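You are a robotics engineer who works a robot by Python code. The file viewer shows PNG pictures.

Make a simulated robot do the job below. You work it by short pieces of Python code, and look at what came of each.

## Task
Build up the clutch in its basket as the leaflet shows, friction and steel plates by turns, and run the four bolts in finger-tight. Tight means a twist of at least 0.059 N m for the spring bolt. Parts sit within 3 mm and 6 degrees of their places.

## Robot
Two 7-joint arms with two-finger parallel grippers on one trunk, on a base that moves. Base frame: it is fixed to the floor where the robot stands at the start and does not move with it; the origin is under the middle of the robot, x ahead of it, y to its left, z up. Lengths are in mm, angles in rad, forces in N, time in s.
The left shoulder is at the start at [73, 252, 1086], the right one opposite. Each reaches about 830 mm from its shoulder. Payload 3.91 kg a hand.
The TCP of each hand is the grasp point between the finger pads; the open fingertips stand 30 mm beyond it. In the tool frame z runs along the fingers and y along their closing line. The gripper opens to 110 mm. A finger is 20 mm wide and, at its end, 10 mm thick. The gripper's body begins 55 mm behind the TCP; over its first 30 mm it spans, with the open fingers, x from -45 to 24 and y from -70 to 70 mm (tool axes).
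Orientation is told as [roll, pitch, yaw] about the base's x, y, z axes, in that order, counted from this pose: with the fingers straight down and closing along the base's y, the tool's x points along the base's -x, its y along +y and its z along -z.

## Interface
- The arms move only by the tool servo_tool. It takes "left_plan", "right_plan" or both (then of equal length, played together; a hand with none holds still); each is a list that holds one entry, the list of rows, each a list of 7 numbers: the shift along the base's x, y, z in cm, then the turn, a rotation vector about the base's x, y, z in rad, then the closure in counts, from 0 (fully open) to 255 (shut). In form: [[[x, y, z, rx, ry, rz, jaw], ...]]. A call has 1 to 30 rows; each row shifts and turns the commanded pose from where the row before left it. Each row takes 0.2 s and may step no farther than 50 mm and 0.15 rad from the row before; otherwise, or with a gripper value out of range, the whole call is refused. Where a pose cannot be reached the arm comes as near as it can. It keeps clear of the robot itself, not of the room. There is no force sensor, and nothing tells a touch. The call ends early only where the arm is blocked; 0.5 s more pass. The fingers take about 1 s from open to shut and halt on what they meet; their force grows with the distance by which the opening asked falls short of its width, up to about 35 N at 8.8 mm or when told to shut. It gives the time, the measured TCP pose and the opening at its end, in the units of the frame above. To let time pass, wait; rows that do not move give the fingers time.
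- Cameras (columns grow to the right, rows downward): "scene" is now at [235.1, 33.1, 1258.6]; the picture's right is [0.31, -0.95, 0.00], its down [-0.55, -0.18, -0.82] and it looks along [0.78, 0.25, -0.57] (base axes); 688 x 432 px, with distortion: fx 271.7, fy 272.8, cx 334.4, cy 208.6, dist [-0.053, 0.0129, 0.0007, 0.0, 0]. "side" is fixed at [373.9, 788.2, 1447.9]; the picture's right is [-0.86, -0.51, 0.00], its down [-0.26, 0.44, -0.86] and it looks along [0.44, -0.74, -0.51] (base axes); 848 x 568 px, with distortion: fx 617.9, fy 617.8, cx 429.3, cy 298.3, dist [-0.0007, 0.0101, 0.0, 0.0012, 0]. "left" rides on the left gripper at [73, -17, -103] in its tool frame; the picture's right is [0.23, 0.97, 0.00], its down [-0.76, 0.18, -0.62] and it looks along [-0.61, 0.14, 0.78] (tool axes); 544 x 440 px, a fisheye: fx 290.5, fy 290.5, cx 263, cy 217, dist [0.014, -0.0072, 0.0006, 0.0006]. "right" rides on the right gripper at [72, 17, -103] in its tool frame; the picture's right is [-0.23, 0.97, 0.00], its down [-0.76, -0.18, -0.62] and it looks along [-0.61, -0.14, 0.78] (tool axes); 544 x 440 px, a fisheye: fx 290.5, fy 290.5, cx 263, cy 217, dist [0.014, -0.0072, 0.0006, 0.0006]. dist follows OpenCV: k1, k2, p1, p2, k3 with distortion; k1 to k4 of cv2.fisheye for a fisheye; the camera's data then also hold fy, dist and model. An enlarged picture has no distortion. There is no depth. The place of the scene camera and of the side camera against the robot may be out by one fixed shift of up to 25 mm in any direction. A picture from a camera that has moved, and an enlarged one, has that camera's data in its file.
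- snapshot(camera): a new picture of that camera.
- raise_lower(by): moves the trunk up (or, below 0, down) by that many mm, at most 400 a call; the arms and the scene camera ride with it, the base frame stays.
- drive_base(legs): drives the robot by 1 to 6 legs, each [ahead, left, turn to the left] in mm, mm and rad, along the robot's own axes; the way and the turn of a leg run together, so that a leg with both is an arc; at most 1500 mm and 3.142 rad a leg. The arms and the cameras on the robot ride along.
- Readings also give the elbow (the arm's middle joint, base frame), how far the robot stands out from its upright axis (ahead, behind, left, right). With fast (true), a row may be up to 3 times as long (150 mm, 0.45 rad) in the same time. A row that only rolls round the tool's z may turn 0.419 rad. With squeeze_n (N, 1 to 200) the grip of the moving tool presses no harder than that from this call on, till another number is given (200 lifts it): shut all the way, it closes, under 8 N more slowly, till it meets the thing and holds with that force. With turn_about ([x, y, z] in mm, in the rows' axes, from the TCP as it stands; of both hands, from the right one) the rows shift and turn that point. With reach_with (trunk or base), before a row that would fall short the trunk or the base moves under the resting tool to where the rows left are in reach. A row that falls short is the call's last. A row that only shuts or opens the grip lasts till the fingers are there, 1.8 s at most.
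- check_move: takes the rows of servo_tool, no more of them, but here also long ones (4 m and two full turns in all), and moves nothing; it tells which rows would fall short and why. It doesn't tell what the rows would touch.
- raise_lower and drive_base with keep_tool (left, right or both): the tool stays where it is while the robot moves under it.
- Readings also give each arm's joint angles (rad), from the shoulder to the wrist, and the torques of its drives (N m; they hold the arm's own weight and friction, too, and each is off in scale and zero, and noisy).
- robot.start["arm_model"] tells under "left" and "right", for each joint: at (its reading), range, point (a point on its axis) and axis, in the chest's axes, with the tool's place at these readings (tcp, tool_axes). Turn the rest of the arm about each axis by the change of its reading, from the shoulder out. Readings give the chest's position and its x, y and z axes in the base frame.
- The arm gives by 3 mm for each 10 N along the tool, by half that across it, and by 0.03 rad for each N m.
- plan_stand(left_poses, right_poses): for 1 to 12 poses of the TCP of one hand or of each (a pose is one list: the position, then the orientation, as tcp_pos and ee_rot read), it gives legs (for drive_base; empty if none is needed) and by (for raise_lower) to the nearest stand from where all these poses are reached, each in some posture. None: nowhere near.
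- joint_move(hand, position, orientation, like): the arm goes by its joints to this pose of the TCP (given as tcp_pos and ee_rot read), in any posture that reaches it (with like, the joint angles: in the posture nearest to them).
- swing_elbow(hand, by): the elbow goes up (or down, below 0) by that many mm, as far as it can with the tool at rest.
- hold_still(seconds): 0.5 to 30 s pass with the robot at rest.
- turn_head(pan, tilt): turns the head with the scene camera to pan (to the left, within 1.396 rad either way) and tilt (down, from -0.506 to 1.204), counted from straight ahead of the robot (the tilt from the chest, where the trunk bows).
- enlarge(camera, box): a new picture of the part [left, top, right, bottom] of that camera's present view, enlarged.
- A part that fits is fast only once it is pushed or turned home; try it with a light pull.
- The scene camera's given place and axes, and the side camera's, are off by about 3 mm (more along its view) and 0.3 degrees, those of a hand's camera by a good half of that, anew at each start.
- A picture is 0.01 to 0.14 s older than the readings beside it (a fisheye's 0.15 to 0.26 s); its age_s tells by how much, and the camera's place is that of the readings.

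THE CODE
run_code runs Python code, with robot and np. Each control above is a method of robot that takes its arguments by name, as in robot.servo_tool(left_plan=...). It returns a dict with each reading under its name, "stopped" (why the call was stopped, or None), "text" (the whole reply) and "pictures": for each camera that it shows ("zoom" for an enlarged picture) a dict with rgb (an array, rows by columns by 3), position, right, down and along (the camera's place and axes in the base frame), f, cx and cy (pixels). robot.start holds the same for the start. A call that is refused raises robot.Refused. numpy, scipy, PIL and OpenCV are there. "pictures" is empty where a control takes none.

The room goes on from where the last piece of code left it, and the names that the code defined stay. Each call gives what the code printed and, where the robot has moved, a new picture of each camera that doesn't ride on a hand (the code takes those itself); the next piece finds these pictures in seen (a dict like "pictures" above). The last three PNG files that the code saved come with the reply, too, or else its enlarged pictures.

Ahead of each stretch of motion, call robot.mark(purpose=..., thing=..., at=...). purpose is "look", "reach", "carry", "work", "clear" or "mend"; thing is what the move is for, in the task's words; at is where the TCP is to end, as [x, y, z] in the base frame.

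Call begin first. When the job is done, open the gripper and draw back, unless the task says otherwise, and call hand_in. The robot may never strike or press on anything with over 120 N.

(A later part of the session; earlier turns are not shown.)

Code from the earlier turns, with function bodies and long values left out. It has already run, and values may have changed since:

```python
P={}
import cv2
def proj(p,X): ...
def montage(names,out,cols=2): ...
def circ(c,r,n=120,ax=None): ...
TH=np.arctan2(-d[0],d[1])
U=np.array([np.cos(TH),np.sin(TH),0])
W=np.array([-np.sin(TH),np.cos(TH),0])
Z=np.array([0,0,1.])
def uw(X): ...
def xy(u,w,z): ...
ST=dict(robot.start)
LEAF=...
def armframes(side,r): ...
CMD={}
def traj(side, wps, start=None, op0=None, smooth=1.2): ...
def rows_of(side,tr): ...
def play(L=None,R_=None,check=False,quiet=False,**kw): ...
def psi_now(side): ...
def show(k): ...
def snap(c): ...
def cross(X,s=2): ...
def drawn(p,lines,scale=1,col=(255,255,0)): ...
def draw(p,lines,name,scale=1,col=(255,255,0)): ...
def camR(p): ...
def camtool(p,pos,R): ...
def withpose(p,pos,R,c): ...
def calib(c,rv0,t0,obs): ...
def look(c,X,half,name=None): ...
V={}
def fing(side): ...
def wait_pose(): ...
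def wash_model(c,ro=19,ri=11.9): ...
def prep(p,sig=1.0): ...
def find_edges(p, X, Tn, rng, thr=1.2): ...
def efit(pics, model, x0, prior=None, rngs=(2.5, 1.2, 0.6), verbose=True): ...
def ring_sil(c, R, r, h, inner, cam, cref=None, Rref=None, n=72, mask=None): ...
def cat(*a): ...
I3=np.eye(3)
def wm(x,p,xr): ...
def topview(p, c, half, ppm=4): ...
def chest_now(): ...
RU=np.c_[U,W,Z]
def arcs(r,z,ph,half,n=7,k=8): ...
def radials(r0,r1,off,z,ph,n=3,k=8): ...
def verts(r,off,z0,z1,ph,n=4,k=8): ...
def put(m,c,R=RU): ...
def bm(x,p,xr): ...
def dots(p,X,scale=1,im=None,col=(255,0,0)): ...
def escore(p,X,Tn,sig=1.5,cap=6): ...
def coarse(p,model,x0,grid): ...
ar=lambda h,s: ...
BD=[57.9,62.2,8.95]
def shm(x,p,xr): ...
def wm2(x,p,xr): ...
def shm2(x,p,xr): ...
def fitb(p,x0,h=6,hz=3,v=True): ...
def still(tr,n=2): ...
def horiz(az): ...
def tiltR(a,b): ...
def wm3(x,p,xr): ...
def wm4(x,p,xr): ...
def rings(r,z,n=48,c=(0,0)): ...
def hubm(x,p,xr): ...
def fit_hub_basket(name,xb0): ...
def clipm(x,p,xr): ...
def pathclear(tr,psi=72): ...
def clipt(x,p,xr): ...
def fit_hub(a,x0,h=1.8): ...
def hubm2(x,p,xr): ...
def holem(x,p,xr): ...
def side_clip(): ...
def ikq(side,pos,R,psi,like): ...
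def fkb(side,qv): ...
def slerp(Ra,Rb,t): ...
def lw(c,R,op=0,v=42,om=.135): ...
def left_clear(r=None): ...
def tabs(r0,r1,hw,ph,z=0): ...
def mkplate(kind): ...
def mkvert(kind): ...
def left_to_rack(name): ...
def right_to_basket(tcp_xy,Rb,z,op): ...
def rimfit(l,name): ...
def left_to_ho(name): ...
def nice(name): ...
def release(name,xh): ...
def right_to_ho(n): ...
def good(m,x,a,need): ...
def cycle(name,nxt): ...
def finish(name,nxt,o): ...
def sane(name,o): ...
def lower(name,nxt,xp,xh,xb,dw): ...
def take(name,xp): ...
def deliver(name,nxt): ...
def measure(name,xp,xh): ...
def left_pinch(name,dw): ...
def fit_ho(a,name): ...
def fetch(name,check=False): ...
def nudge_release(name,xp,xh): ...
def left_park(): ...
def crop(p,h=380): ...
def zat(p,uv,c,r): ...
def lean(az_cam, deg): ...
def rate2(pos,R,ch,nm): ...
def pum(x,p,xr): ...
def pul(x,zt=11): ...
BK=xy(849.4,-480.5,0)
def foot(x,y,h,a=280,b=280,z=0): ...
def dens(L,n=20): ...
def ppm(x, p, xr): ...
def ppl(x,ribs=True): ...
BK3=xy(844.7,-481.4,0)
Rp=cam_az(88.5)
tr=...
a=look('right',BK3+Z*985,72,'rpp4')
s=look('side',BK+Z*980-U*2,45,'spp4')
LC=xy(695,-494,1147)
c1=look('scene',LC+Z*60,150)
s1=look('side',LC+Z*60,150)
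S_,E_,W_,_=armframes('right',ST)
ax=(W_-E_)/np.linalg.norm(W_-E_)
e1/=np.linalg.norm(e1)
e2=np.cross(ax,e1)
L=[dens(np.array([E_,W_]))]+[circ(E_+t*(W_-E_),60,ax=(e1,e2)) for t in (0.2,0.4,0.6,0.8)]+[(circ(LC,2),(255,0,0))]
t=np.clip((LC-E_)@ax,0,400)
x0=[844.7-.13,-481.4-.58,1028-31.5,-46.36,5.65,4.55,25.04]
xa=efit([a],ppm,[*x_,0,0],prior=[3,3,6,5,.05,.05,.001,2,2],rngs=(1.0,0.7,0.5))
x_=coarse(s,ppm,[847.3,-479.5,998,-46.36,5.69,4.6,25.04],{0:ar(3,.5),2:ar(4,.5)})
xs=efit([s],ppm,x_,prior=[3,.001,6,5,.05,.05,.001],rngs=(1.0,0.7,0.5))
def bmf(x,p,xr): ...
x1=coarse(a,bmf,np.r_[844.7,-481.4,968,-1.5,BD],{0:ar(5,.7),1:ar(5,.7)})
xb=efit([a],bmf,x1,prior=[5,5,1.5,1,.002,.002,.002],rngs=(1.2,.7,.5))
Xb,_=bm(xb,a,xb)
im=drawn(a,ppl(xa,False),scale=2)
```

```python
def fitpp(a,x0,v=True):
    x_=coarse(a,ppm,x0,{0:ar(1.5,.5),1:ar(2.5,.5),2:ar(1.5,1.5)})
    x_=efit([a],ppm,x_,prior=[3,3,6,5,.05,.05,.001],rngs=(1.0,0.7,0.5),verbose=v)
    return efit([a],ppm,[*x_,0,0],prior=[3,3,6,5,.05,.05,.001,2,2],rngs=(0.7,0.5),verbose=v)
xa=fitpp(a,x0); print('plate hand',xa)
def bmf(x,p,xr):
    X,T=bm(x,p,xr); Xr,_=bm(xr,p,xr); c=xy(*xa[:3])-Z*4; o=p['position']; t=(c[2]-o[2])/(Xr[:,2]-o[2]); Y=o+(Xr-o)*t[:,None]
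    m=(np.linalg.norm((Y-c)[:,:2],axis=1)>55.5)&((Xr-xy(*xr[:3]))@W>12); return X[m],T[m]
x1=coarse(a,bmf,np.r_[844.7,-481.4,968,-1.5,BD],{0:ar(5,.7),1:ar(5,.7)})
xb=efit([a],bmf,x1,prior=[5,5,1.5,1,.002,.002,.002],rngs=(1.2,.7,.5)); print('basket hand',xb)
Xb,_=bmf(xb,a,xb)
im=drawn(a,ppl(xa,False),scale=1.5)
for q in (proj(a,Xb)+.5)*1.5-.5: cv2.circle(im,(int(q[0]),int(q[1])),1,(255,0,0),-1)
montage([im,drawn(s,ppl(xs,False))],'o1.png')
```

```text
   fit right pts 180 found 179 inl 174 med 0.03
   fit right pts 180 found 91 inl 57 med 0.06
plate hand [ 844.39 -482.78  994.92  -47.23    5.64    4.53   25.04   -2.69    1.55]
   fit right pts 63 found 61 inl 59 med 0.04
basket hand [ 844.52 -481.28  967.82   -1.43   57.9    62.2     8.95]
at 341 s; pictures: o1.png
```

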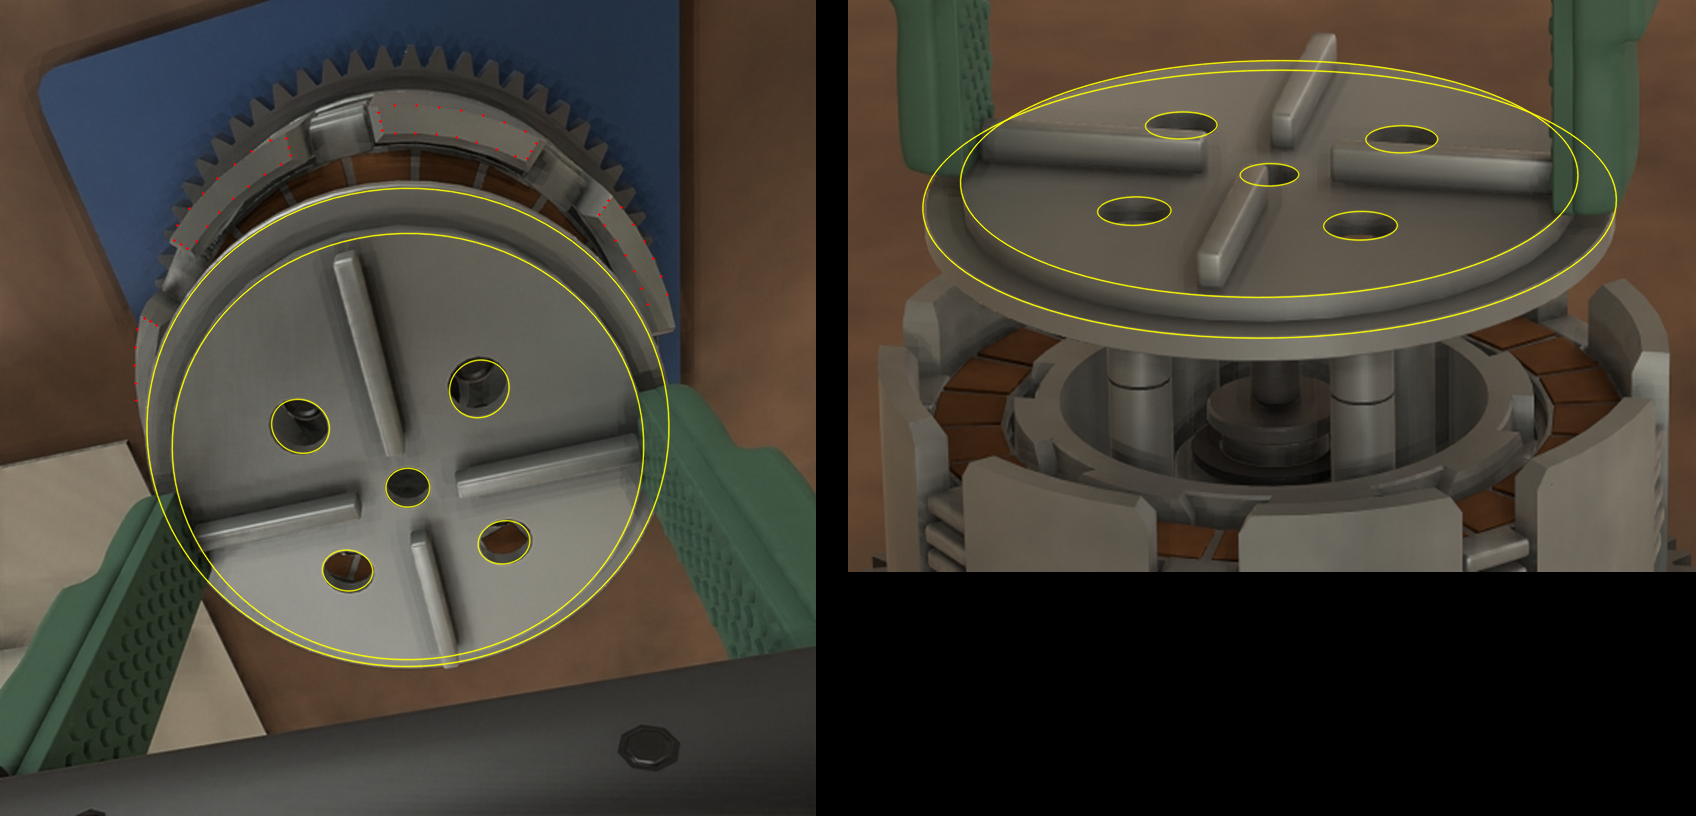

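```python
def ppm(x,p,xr):
    c=xy(*x[:3]); R=tiltR(x[7],x[8])@RU.T if len(x)>7 else I3; out=[]
    for k in range(4):
        an=TH+np.radians(x[3]+90*k); out.append(ring_sil(c+R@np.array([np.cos(an),np.sin(an),0])*x[6],R,x[4],0,False,p['position'],n=36))
    out.append(ring_sil(c,R,x[5],0,False,p['position'],n=36))
    return cat(*out)
xa=fitpp(a,x0); print('plate hand',xa)
xs=efit([s],ppm,[*xs,0,0],prior=[3,.001,6,5,.05,.05,.001,2,2],rngs=(0.7,0.5)); print('plate side',xs)
xb=efit([a],bmf,xb,prior=[5,5,3,1,.002,.002,.002],rngs=(.7,.5)); print('basket hand',xb)
for z_ in (966.5,969): print(z_,efit([a],bmf,np.r_[xb[0],xb[1]+(z_-xb[2])*.2,z_,xb[3:]],prior=[5,5,.001,1,.002,.002,.002],rngs=(.7,.5)))
# hub in the side picture (earlier, no plate)
print(fit_hub(V['spu7'],[847.1,-478.6,961.4,43.6]))
```

```text
fit right pts 180 found 179 inl 174 med 0.03
   fit right pts 180 found 179 inl 173 med 0.02
plate hand [ 844.58 -482.03  996.31  -46.33    5.65    4.54   25.04   -0.29   -0.05]
   fit side pts 180 found 155 inl 142 med 0.04
plate side [ 847.4  -479.5   999.2   -46.45    5.66    4.55   25.04    0.13    0.16]
   fit right pts 63 found 61 inl 59 med 0.04
basket hand [ 844.52 -481.28  967.82   -1.43   57.9    62.2     8.95]
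   fit right pts 61 found 59 inl 37 med 0.11
966.5 [ 844.5  -481.34  966.5    -1.32   57.9    62.2     8.95]
   fit right pts 63 found 61 inl 43 med 0.12
969 [ 844.51 -481.22  969.     -1.54   57.9    62.2     8.95]
   fit side pts 152 found 141 inl 104 med 0.05
[ 848.1  -483.67  959.77   43.72    0.04   -0.03]
at 341 s; pictures: none, as the robot has not moved
```

```python
T=xy(844.65,-480.65,0)
r=play(R_=still(traj('right',[(T+Z*1023,Rp,0,5),(T+Z*1014,Rp,0,4)]),2))
a=look('right',T+Z*978,68,'rpp5'); s=look('side',BK+Z*975-U*2,45,'spp5')
a2=look('right',T+Z*982,30)
montage([a['rgb'],s['rgb'],a2['rgb']],'o1.png')
```

```text
right t 342.1 uw [ 849.94 -479.12 1015.8 ] err [5.29 1.53 1.8 ] rot err(deg) [0.35 0.22 0.02] open 91.3 psi 73 q [2.032, 1.234, -2.11, 1.068, -1.346, 1.363, -1.407] leaf 36
at 342 s; pictures: scene, side, o1.png
```

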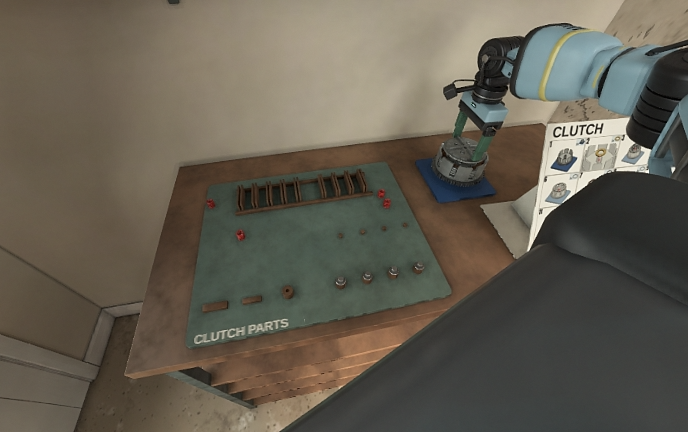

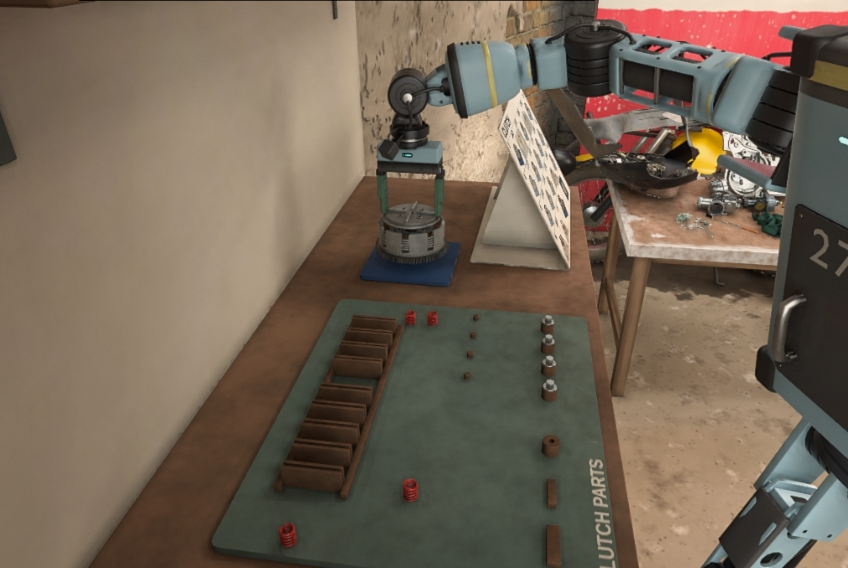

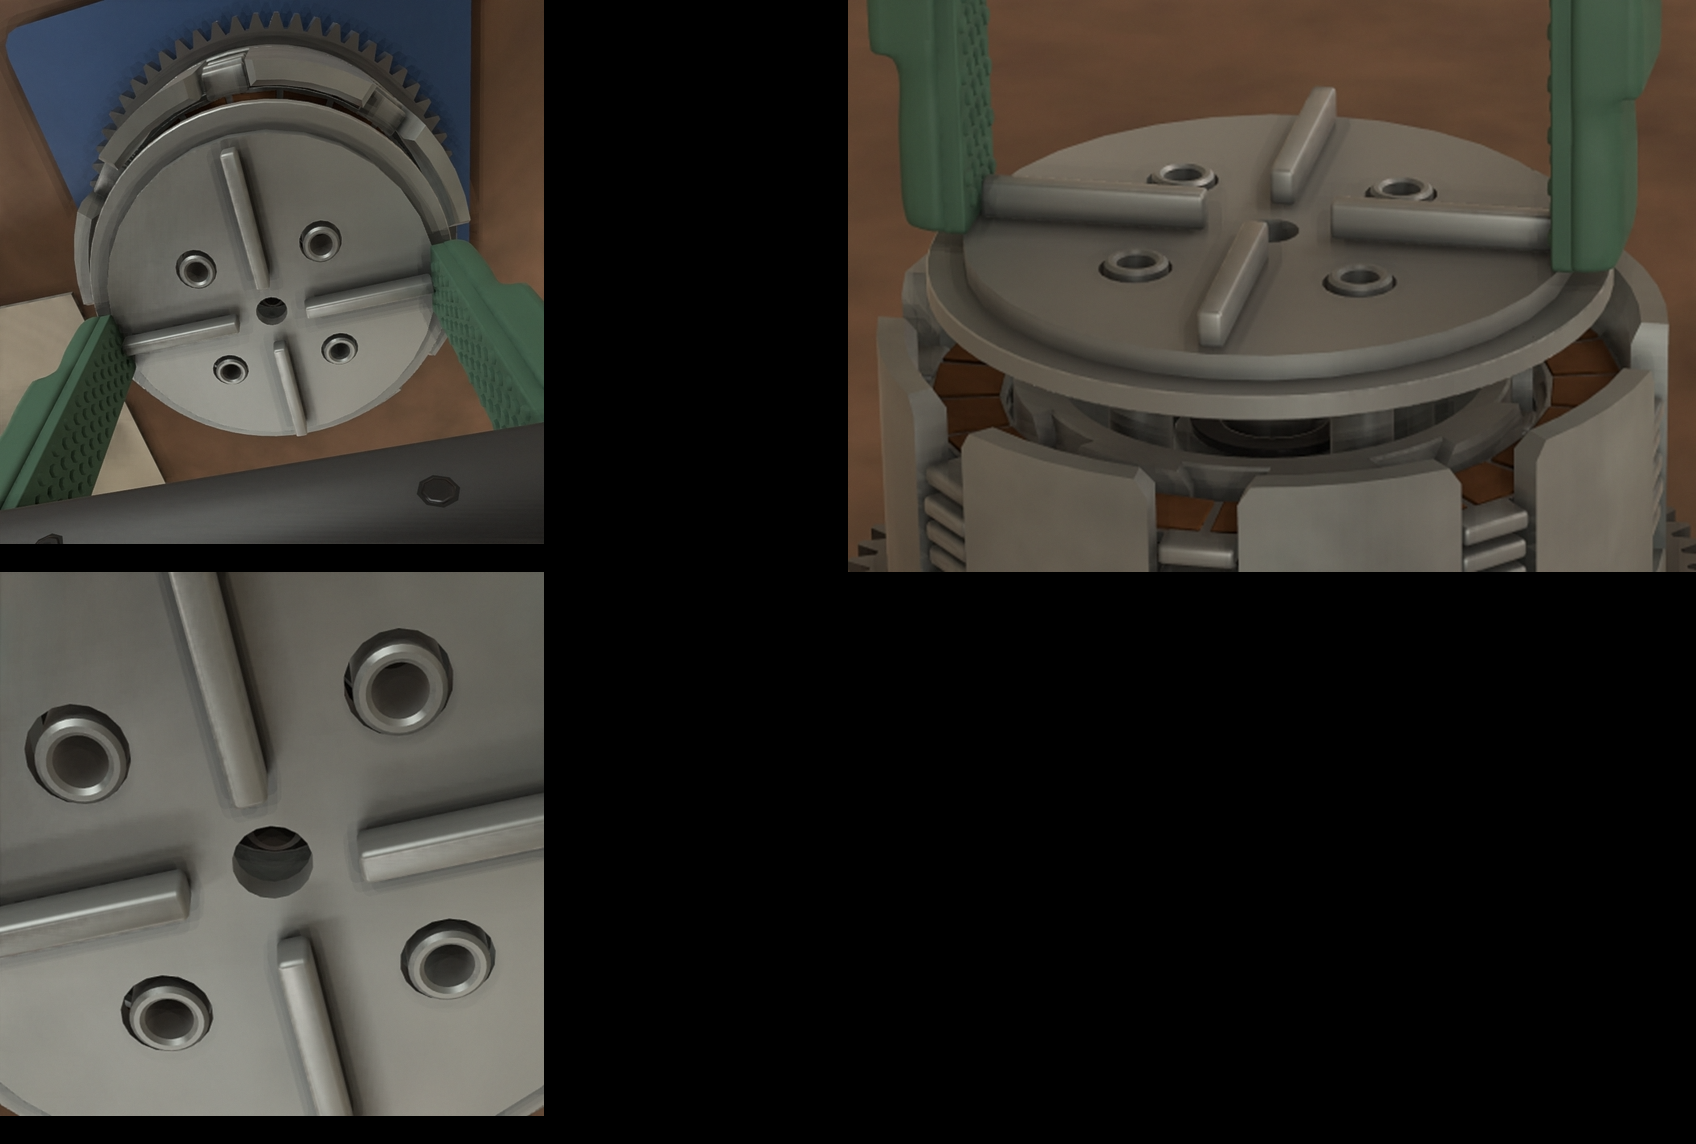

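```python
T=xy(844.75,-480.65,0)
r=play(R_=still(traj('right',[(T+Z*994.4,Rp,0,5)]),2))
a=look('right',T+Z*965,68,'rpp6'); s=look('side',BK+Z*968-U*2,45,'spp6')
a2=look('right',T+Z*966+U*55,16); a3=look('right',T+Z*966-U*55,16)
xa=fitpp(a,[844.6,-481.2,994.4-31.7,-46.36,5.65,4.55,25.04]); print(xa)
montage([a['rgb'],s['rgb'],a2['rgb'],a3['rgb']],'o1.png')
```

```text
right t 343.8 uw [ 850.05 -479.38  998.5 ] err [5.3  1.27 4.1 ] rot err(deg) [ 0.34 -0.01  0.02] open 91.3 psi 71 q [1.984, 1.227, -2.108, 1.059, -1.332, 1.318, -1.412] leaf 24
   fit right pts 180 found 142 inl 129 med 0.05
   fit right pts 180 found 144 inl 128 med 0.04
[ 844.62 -481.46  962.49  -46.34    5.74    4.64   25.04   -0.62   -0.05]
at 344 s; pictures: scene, side, o1.png
```

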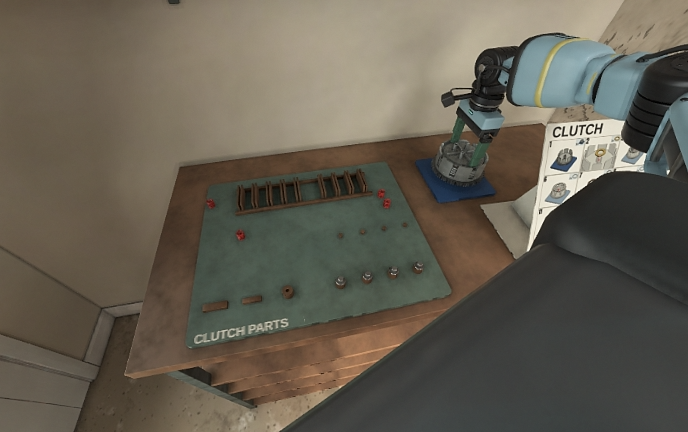

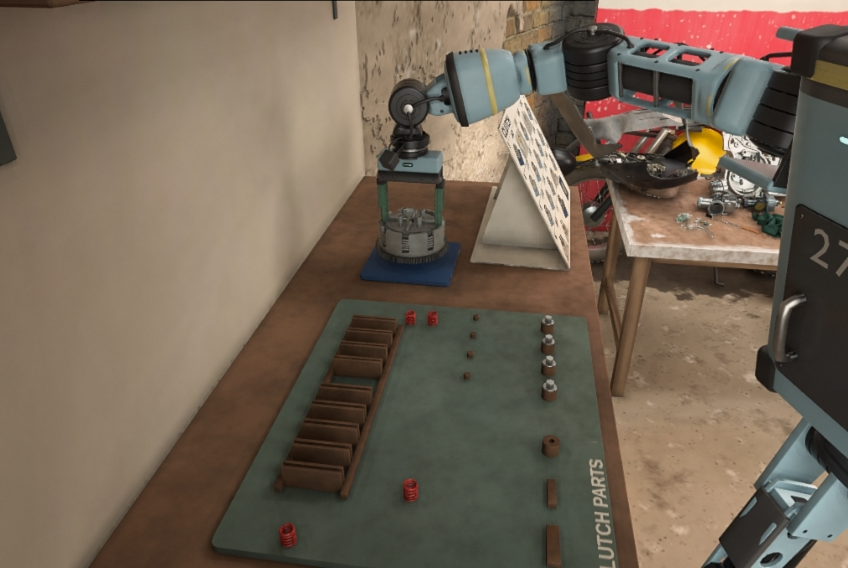

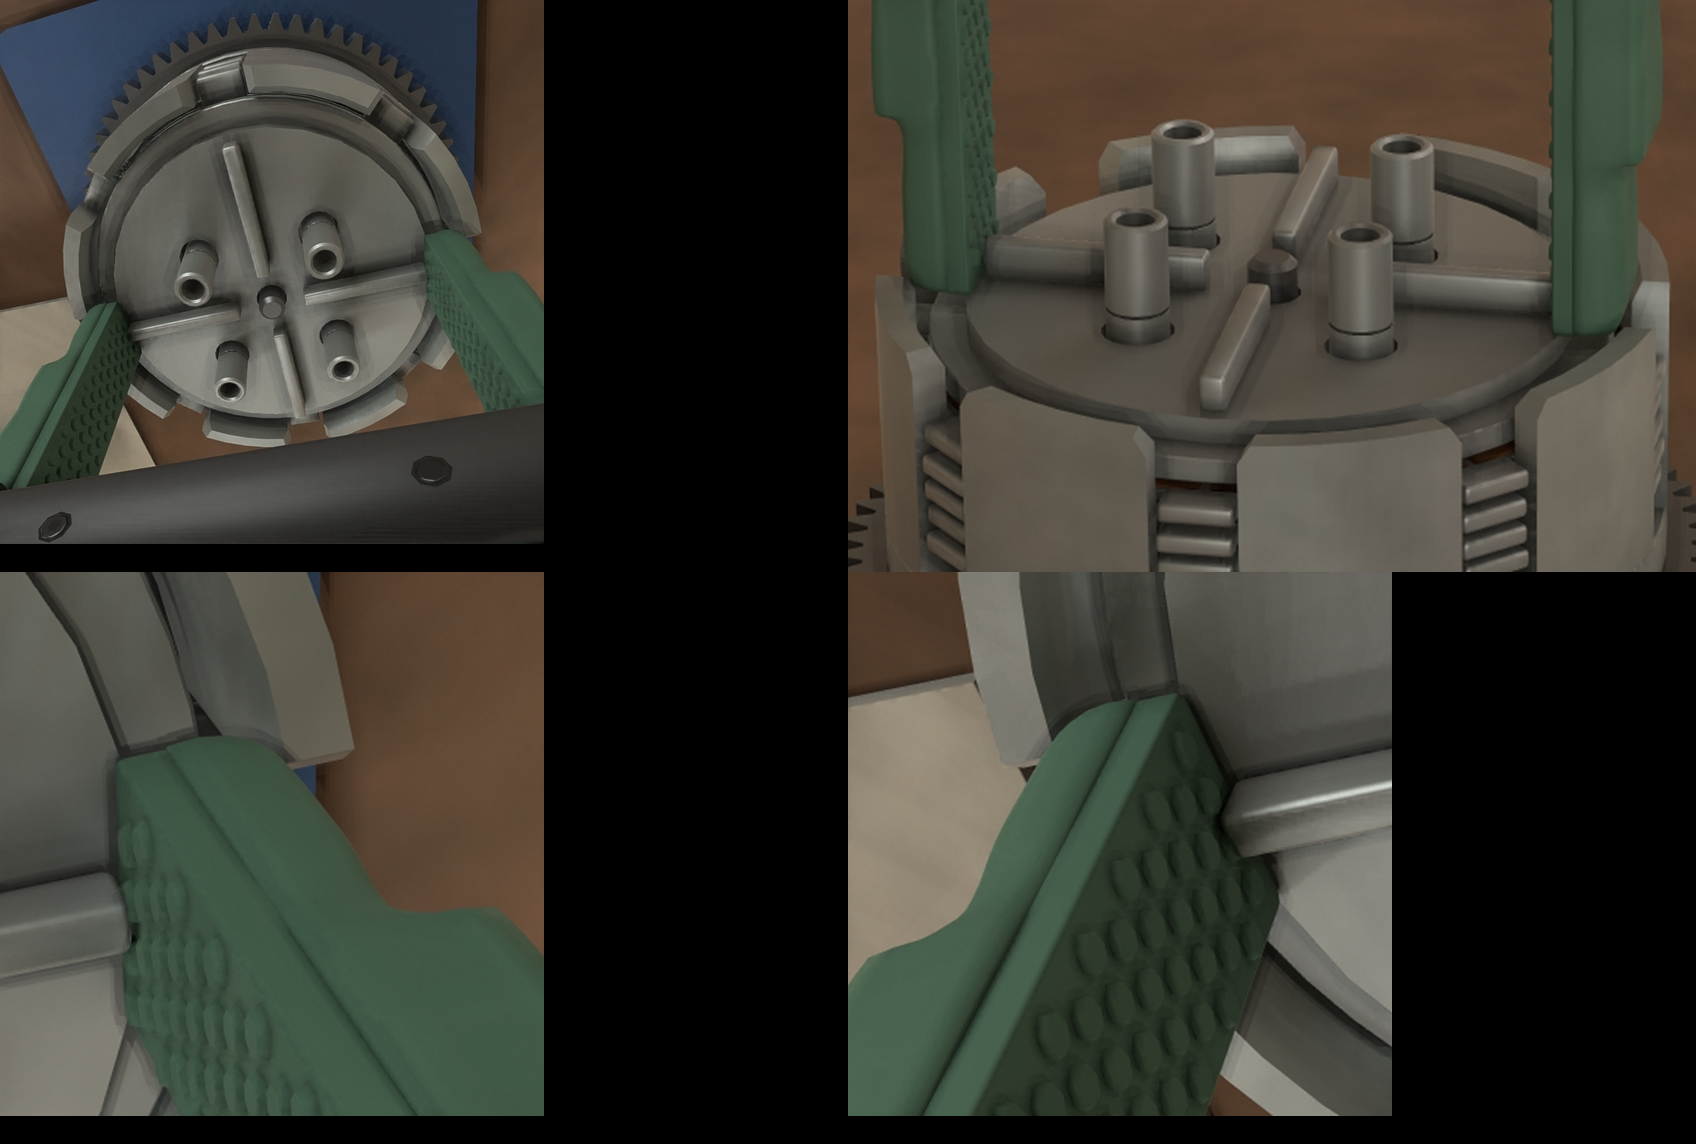

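```python
s1=look('side',xy(846,-424,958),14); s2=look('side',xy(847.3,-479,975),22,'spp7')
xs=efit([s],ppm,[847.3,-479.,969,-46.36,5.69,4.6,25.04],prior=[3,.001,6,5,.05,.05,.001],rngs=(1.5,1.0,0.7,0.5)); print('plate side',xs)
c1=look('scene',xy(849,-481,965),75)
montage([s1['rgb'],s2['rgb'],c1['rgb'],P['lf14']['rgb']],'o1.png')
```

```text
fit side pts 180 found 152 inl 119 med 0.07
plate side [ 847.32 -479.    967.58  -46.43    5.71    4.61   25.04]
at 344 s; pictures: o1.png
```

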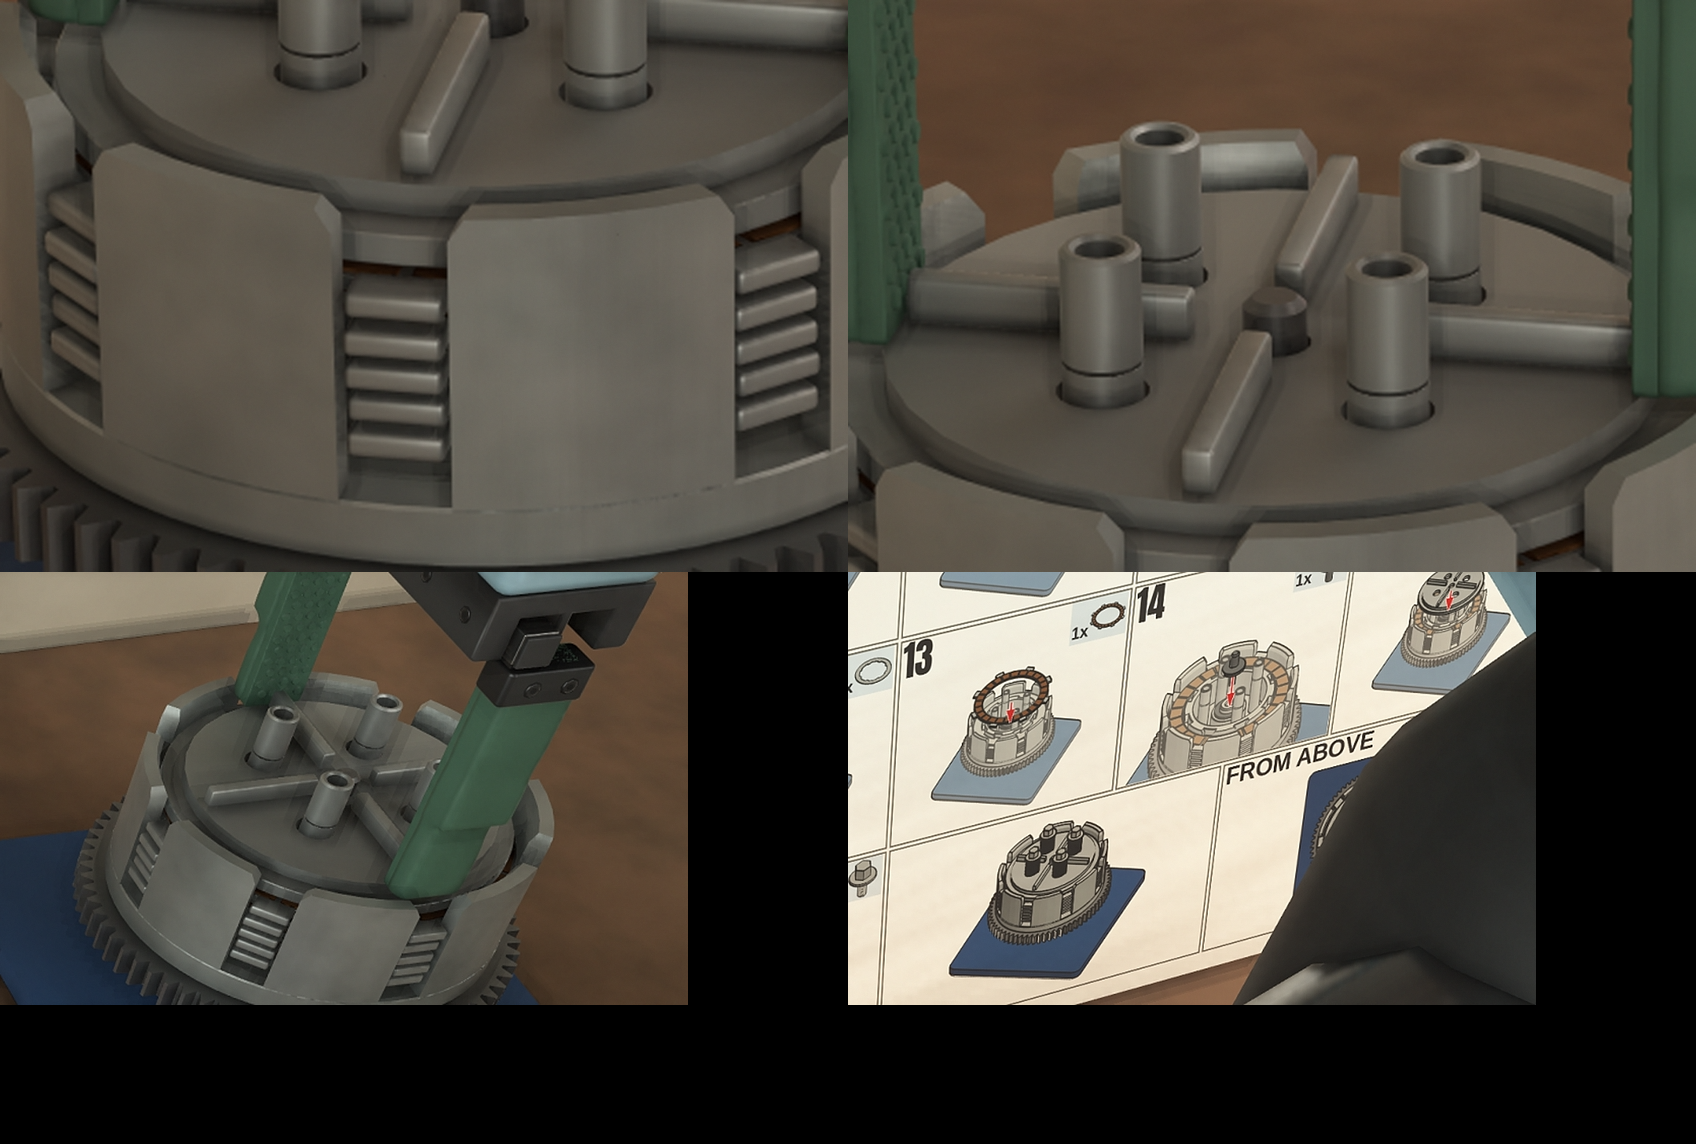

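```python
robot.mark(purpose='clear',thing='pressure plate',at=[float(v) for v in T+Z*1035])
r=play(R_=[(CMD['right'][0],Rp,97)])
SP2=xy(745.8,102,0); SP1=xy(861.8,180,0)
ch=chest_now()
for dg in (-25,-30,-35,-40):
    R=lean(38,dg); rate2(SP1+U*4+Z*901-R[:,2]*22,R,ch,dg)
rate2(SP2+U*4+Z*927,Rp,ch,'spr2')
for dg in (-30,-35,-40):
    R=lean(-46.4,dg); rate2(xy(849-17.2,-481+18.1,979)-R[:,2]*22,R,ch,('B',dg))
s2=look('side',xy(749.5,100.7,900),14); s1=look('side',xy(865.5,178.8,900),14)
montage([s2['rgb'],s1['rgb']],'o1.png')
```

```text
right t 349.0 uw [ 850.05 -479.38  998.4 ] err [5.3  1.27 4.  ] rot err(deg) [ 0.34 -0.01  0.02] open 92.1 psi 71 q [1.986, 1.229, -2.108, 1.059, -1.332, 1.318, -1.412] leaf 24
   -25 D 628 [(55, 333), (60, 330), (65, 327), (70, 325), (75, 323), (80, 321), (90, 317)] [array([ 1.64, -0.03, -1.98,  0.62, -1.5 ,  0.82,  0.43])]
   -30 D 614 [(55, 320), (60, 316), (65, 311), (70, 308), (75, 304), (80, 301), (90, 296)] [array([ 1.65,  0.04, -1.98,  0.79, -1.67,  0.73,  0.61])]
   -35 D 602 [(55, 310), (60, 304), (65, 298), (70, 294), (75, 289), (80, 285), (90, 279)] [array([ 1.65,  0.09, -1.99,  0.91, -1.85,  0.66,  0.79])]
   -40 D 591 [(55, 301), (60, 294), (65, 287), (70, 282), (75, 276), (80, 272), (90, 265)] [array([ 1.65,  0.13, -2.  ,  1.  , -2.06,  0.6 ,  0.98])]
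   spr2 D 574 [(55, 302), (60, 293), (65, 285), (70, 278), (75, 271), (80, 266), (90, 258)] [array([ 1.75,  0.17, -1.98,  1.12, -1.4 ,  1.19, -0.26])]
   ('B', -30) D 469 [(70, 19), (75, 14), (80, 9), (90, 2)] [array([ 2.39,  1.36, -2.55,  1.7 , -2.06,  1.17,  1.64])]
   ('B', -35) D 457 [(70, 21), (75, 16), (80, 12), (90, 8)] [array([ 2.35,  1.37, -2.53,  1.75, -2.19,  1.19,  1.74])]
   ('B', -40) D 447 [(70, 23), (75, 20), (80, 17), (90, 14)] [array([ 2.29,  1.37, -2.49,  1.79, -2.31,  1.23,  1.82])]
at 349 s; pictures: scene, side, o1.png
```

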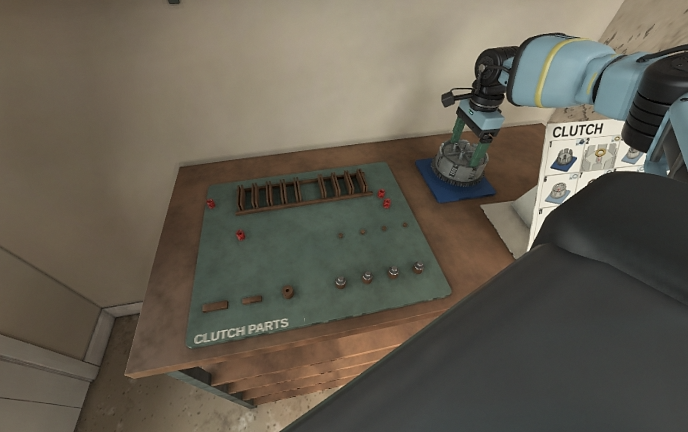

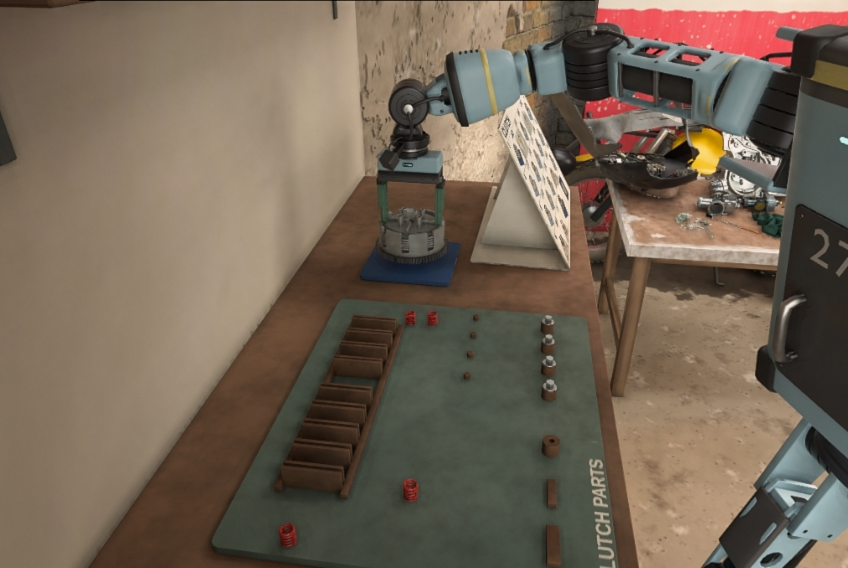

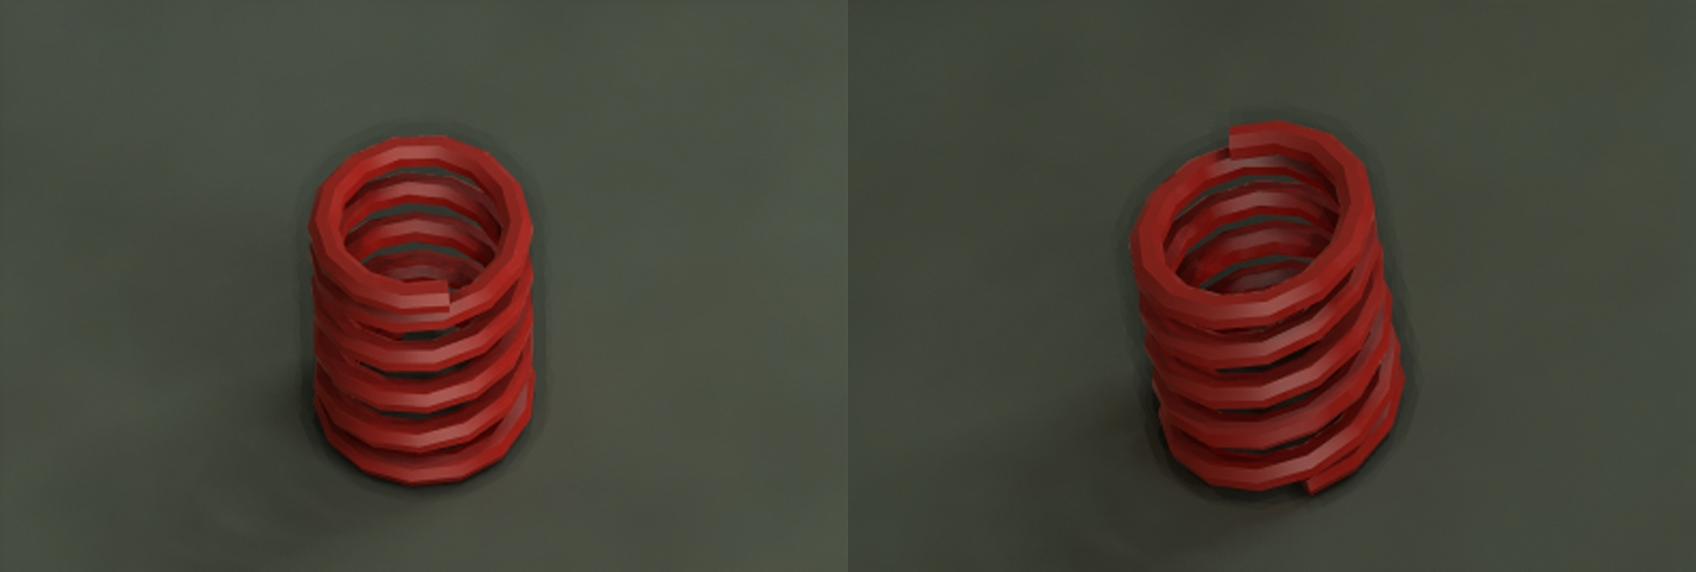

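```python
print(r['text'])
a2=look('right',T+Z*966+U*52,14); a3=look('right',T+Z*966-U*52,14)
s1=look('side',xy(847.3+50,-480,970),12); s2=look('side',xy(847.3-50,-478,970),12)
montage([a2['rgb'],a3['rgb'],s1['rgb'],s2['rgb']],'o1.png')
```

```text
clock: 349.0
left_tcp_pos: [337.7, 606.6, 1089.7]
left_ee_rot: [0.004, -0.786, 0.504]
left_opening: 60.0
left_joint angles: [1.443, 1.33, -1.281, 2.253, -2.201, 1.012, -2.307]
left_joint torques: [10.58, 3.64, 8.46, 0.57, -0.68, -0.46, 0.17]
left_elbow: [-87.1, 564.4, 1219.5]
right_tcp_pos: [968.3, -121.6, 998.4]
right_ee_rot: [0.0, 0.006, -1.208]
right_opening: 92.1
right_joint angles: [1.986, 1.229, -2.108, 1.059, -1.332, 1.318, -1.412]
right_joint torques: [11.57, -3.77, 5.52, -1.85, 0.11, 0.12, 0.08]
right_elbow: [695.7, -246.4, 1257.0]
right joints allow a turn about the tool's z of: [4.363, -1.571]
trunk travel left (down, up): [-497.0, 18.0]
robot x, y, heading: [204.6, 59.9, 0.737]
stands out: [507.0, 280.0, 639.0, 697.0]
chest position: [205.1, 59.6, 1249.0]
chest axes: [[0.7246, 0.6601, -0.1979], [-0.6735, 0.7392, -0.0001], [0.1462, 0.1333, 0.9802]]
head pan, tilt: [-0.55, 0.85]
at 349 s; pictures: o1.png
```

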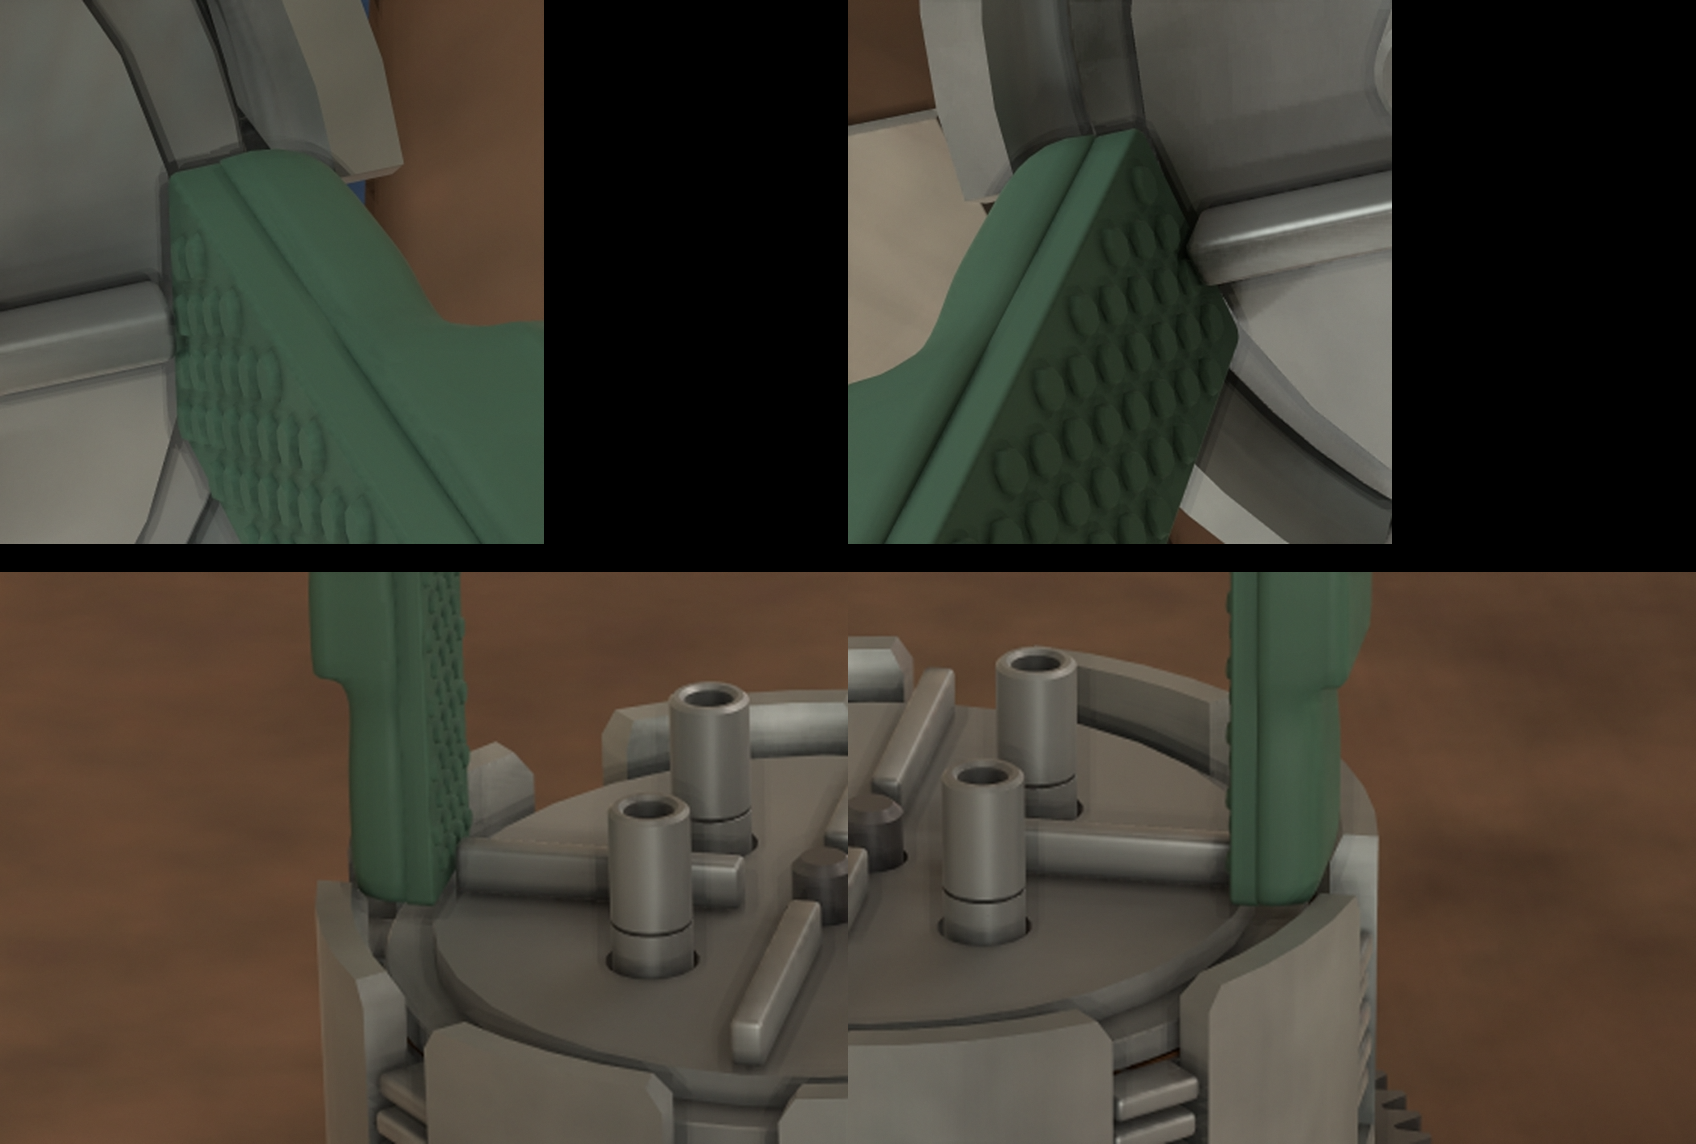

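```python
p0=CMD['right'][0]
tr=[(p0,Rp,93.5),(p0+Z*2,Rp,93.5),(p0+Z*5,Rp,93.5),(p0+Z*9,Rp,93.5),(p0+Z*16,Rp,98),(p0+Z*28,Rp,98),(p0+Z*42,Rp,98)]
r=play(R_=tr,squeeze_n=6)
s=look('side',BK+Z*968-U*2,45,'spp8')
xs=efit([s],ppm,[847.3,-479.,967,-46.36,5.69,4.6,25.04],prior=[3,.001,6,5,.05,.05,.001],rngs=(1.5,1.0,0.7,0.5)); print('plate side',xs)
s1=look('side',xy(846,-424,958),14)
montage([s['rgb'],s1['rgb']],'o1.png')
```

```text
right t 350.9 uw [ 848.32 -479.64 1039.7 ] err [3.57 1.01 3.3 ] rot err(deg) [ 0.34 -0.01  0.02] open 98.0 psi 76 q [2.07, 1.248, -2.075, 1.082, -1.377, 1.422, -1.398] leaf 50
   fit side pts 180 found 128 inl 100 med 0.07
plate side [ 847.1  -479.    966.17  -46.49    5.68    4.6    25.04]
at 351 s; pictures: scene, side, o1.png
```

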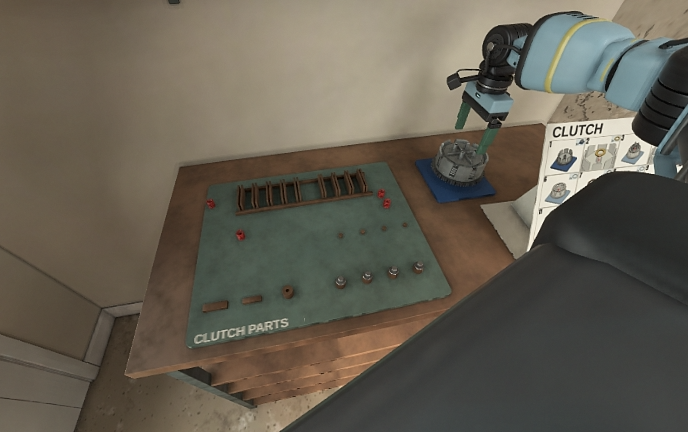

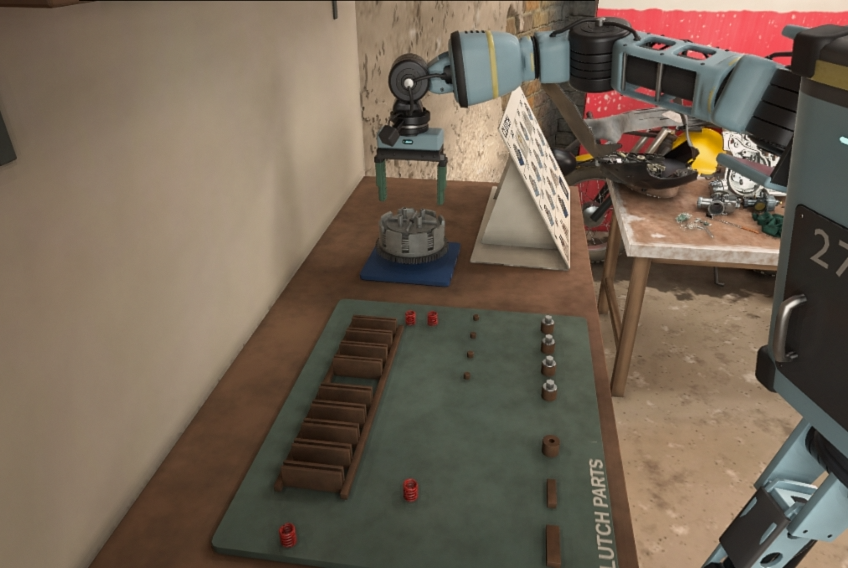

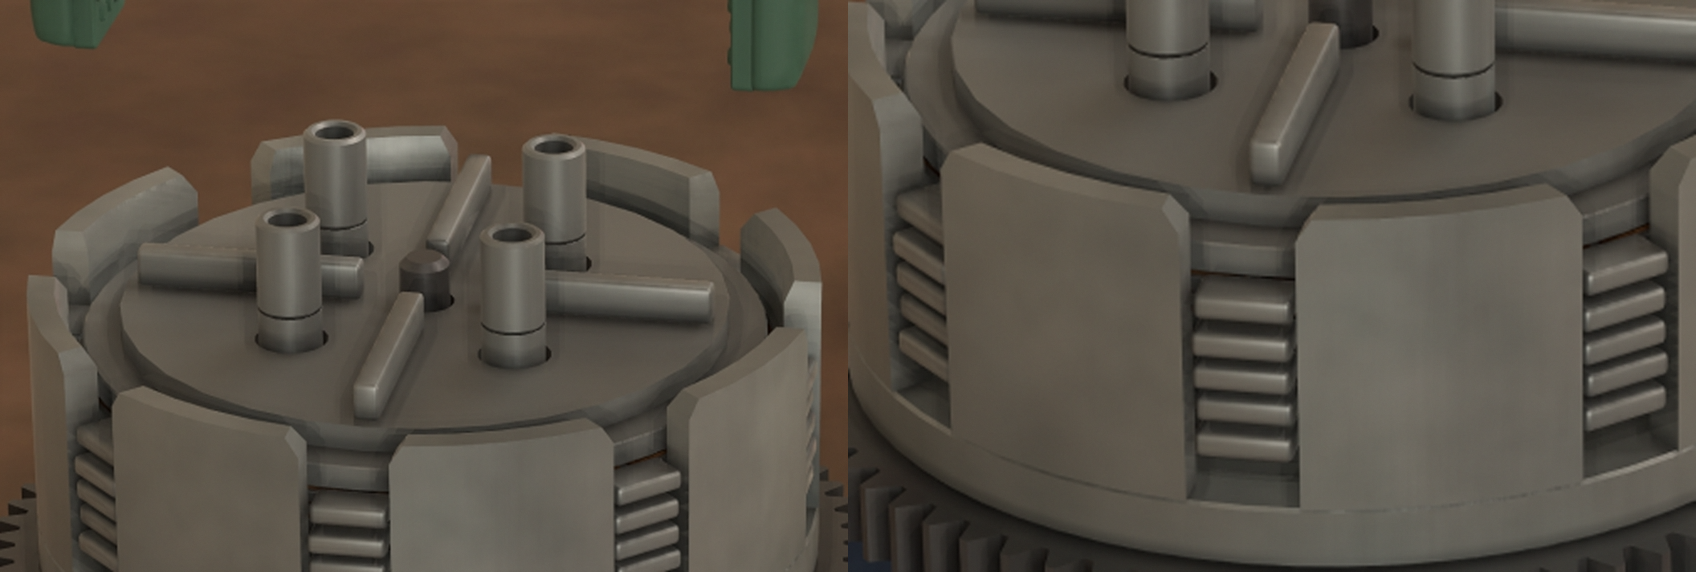

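```python
robot.mark(purpose='reach',thing='spring',at=[float(v) for v in SP2+Z*925])
tr=traj('right',[(xy(800,-330,1045),Rp,70,44),(SP2+Z*985-W*25,Rp,32,46),(SP2+Z*958,Rp,32,30),(SP2+Z*930,Rp,32,16)])
print(len(tr),pathclear(tr,76))
if play(R_=tr,check=True): r=play(R_=still(tr,2),squeeze_n=15)
a=look('right',SP2+Z*897,22,'rs2'); s=look('side',xy(749.5,100.7,903),20,'ss2')
montage([drawn(a,fing('right')+[circ(SP2+Z*887,7.4),circ(SP2+Z*907,7.4)]),s['rgb']],'o1.png')
```

```text
17 [(48, 63), (64, 100), (95, 161), (114, 238), (122, 321), (163, 406), (230, 493), (267, 534), (269, 535)]
check 17 rows: every row is in reach
right t 355.2 uw [750.09 104.19 932.2 ] err [4.29 2.19 2.2 ] rot err(deg) [ 0.11 -0.17 -0.03] open 32.2 psi 68 q [1.773, 0.161, -2.004, 1.129, -1.374, 1.182, -0.264] leaf 281
at 355 s; pictures: scene, side, o1.png
```

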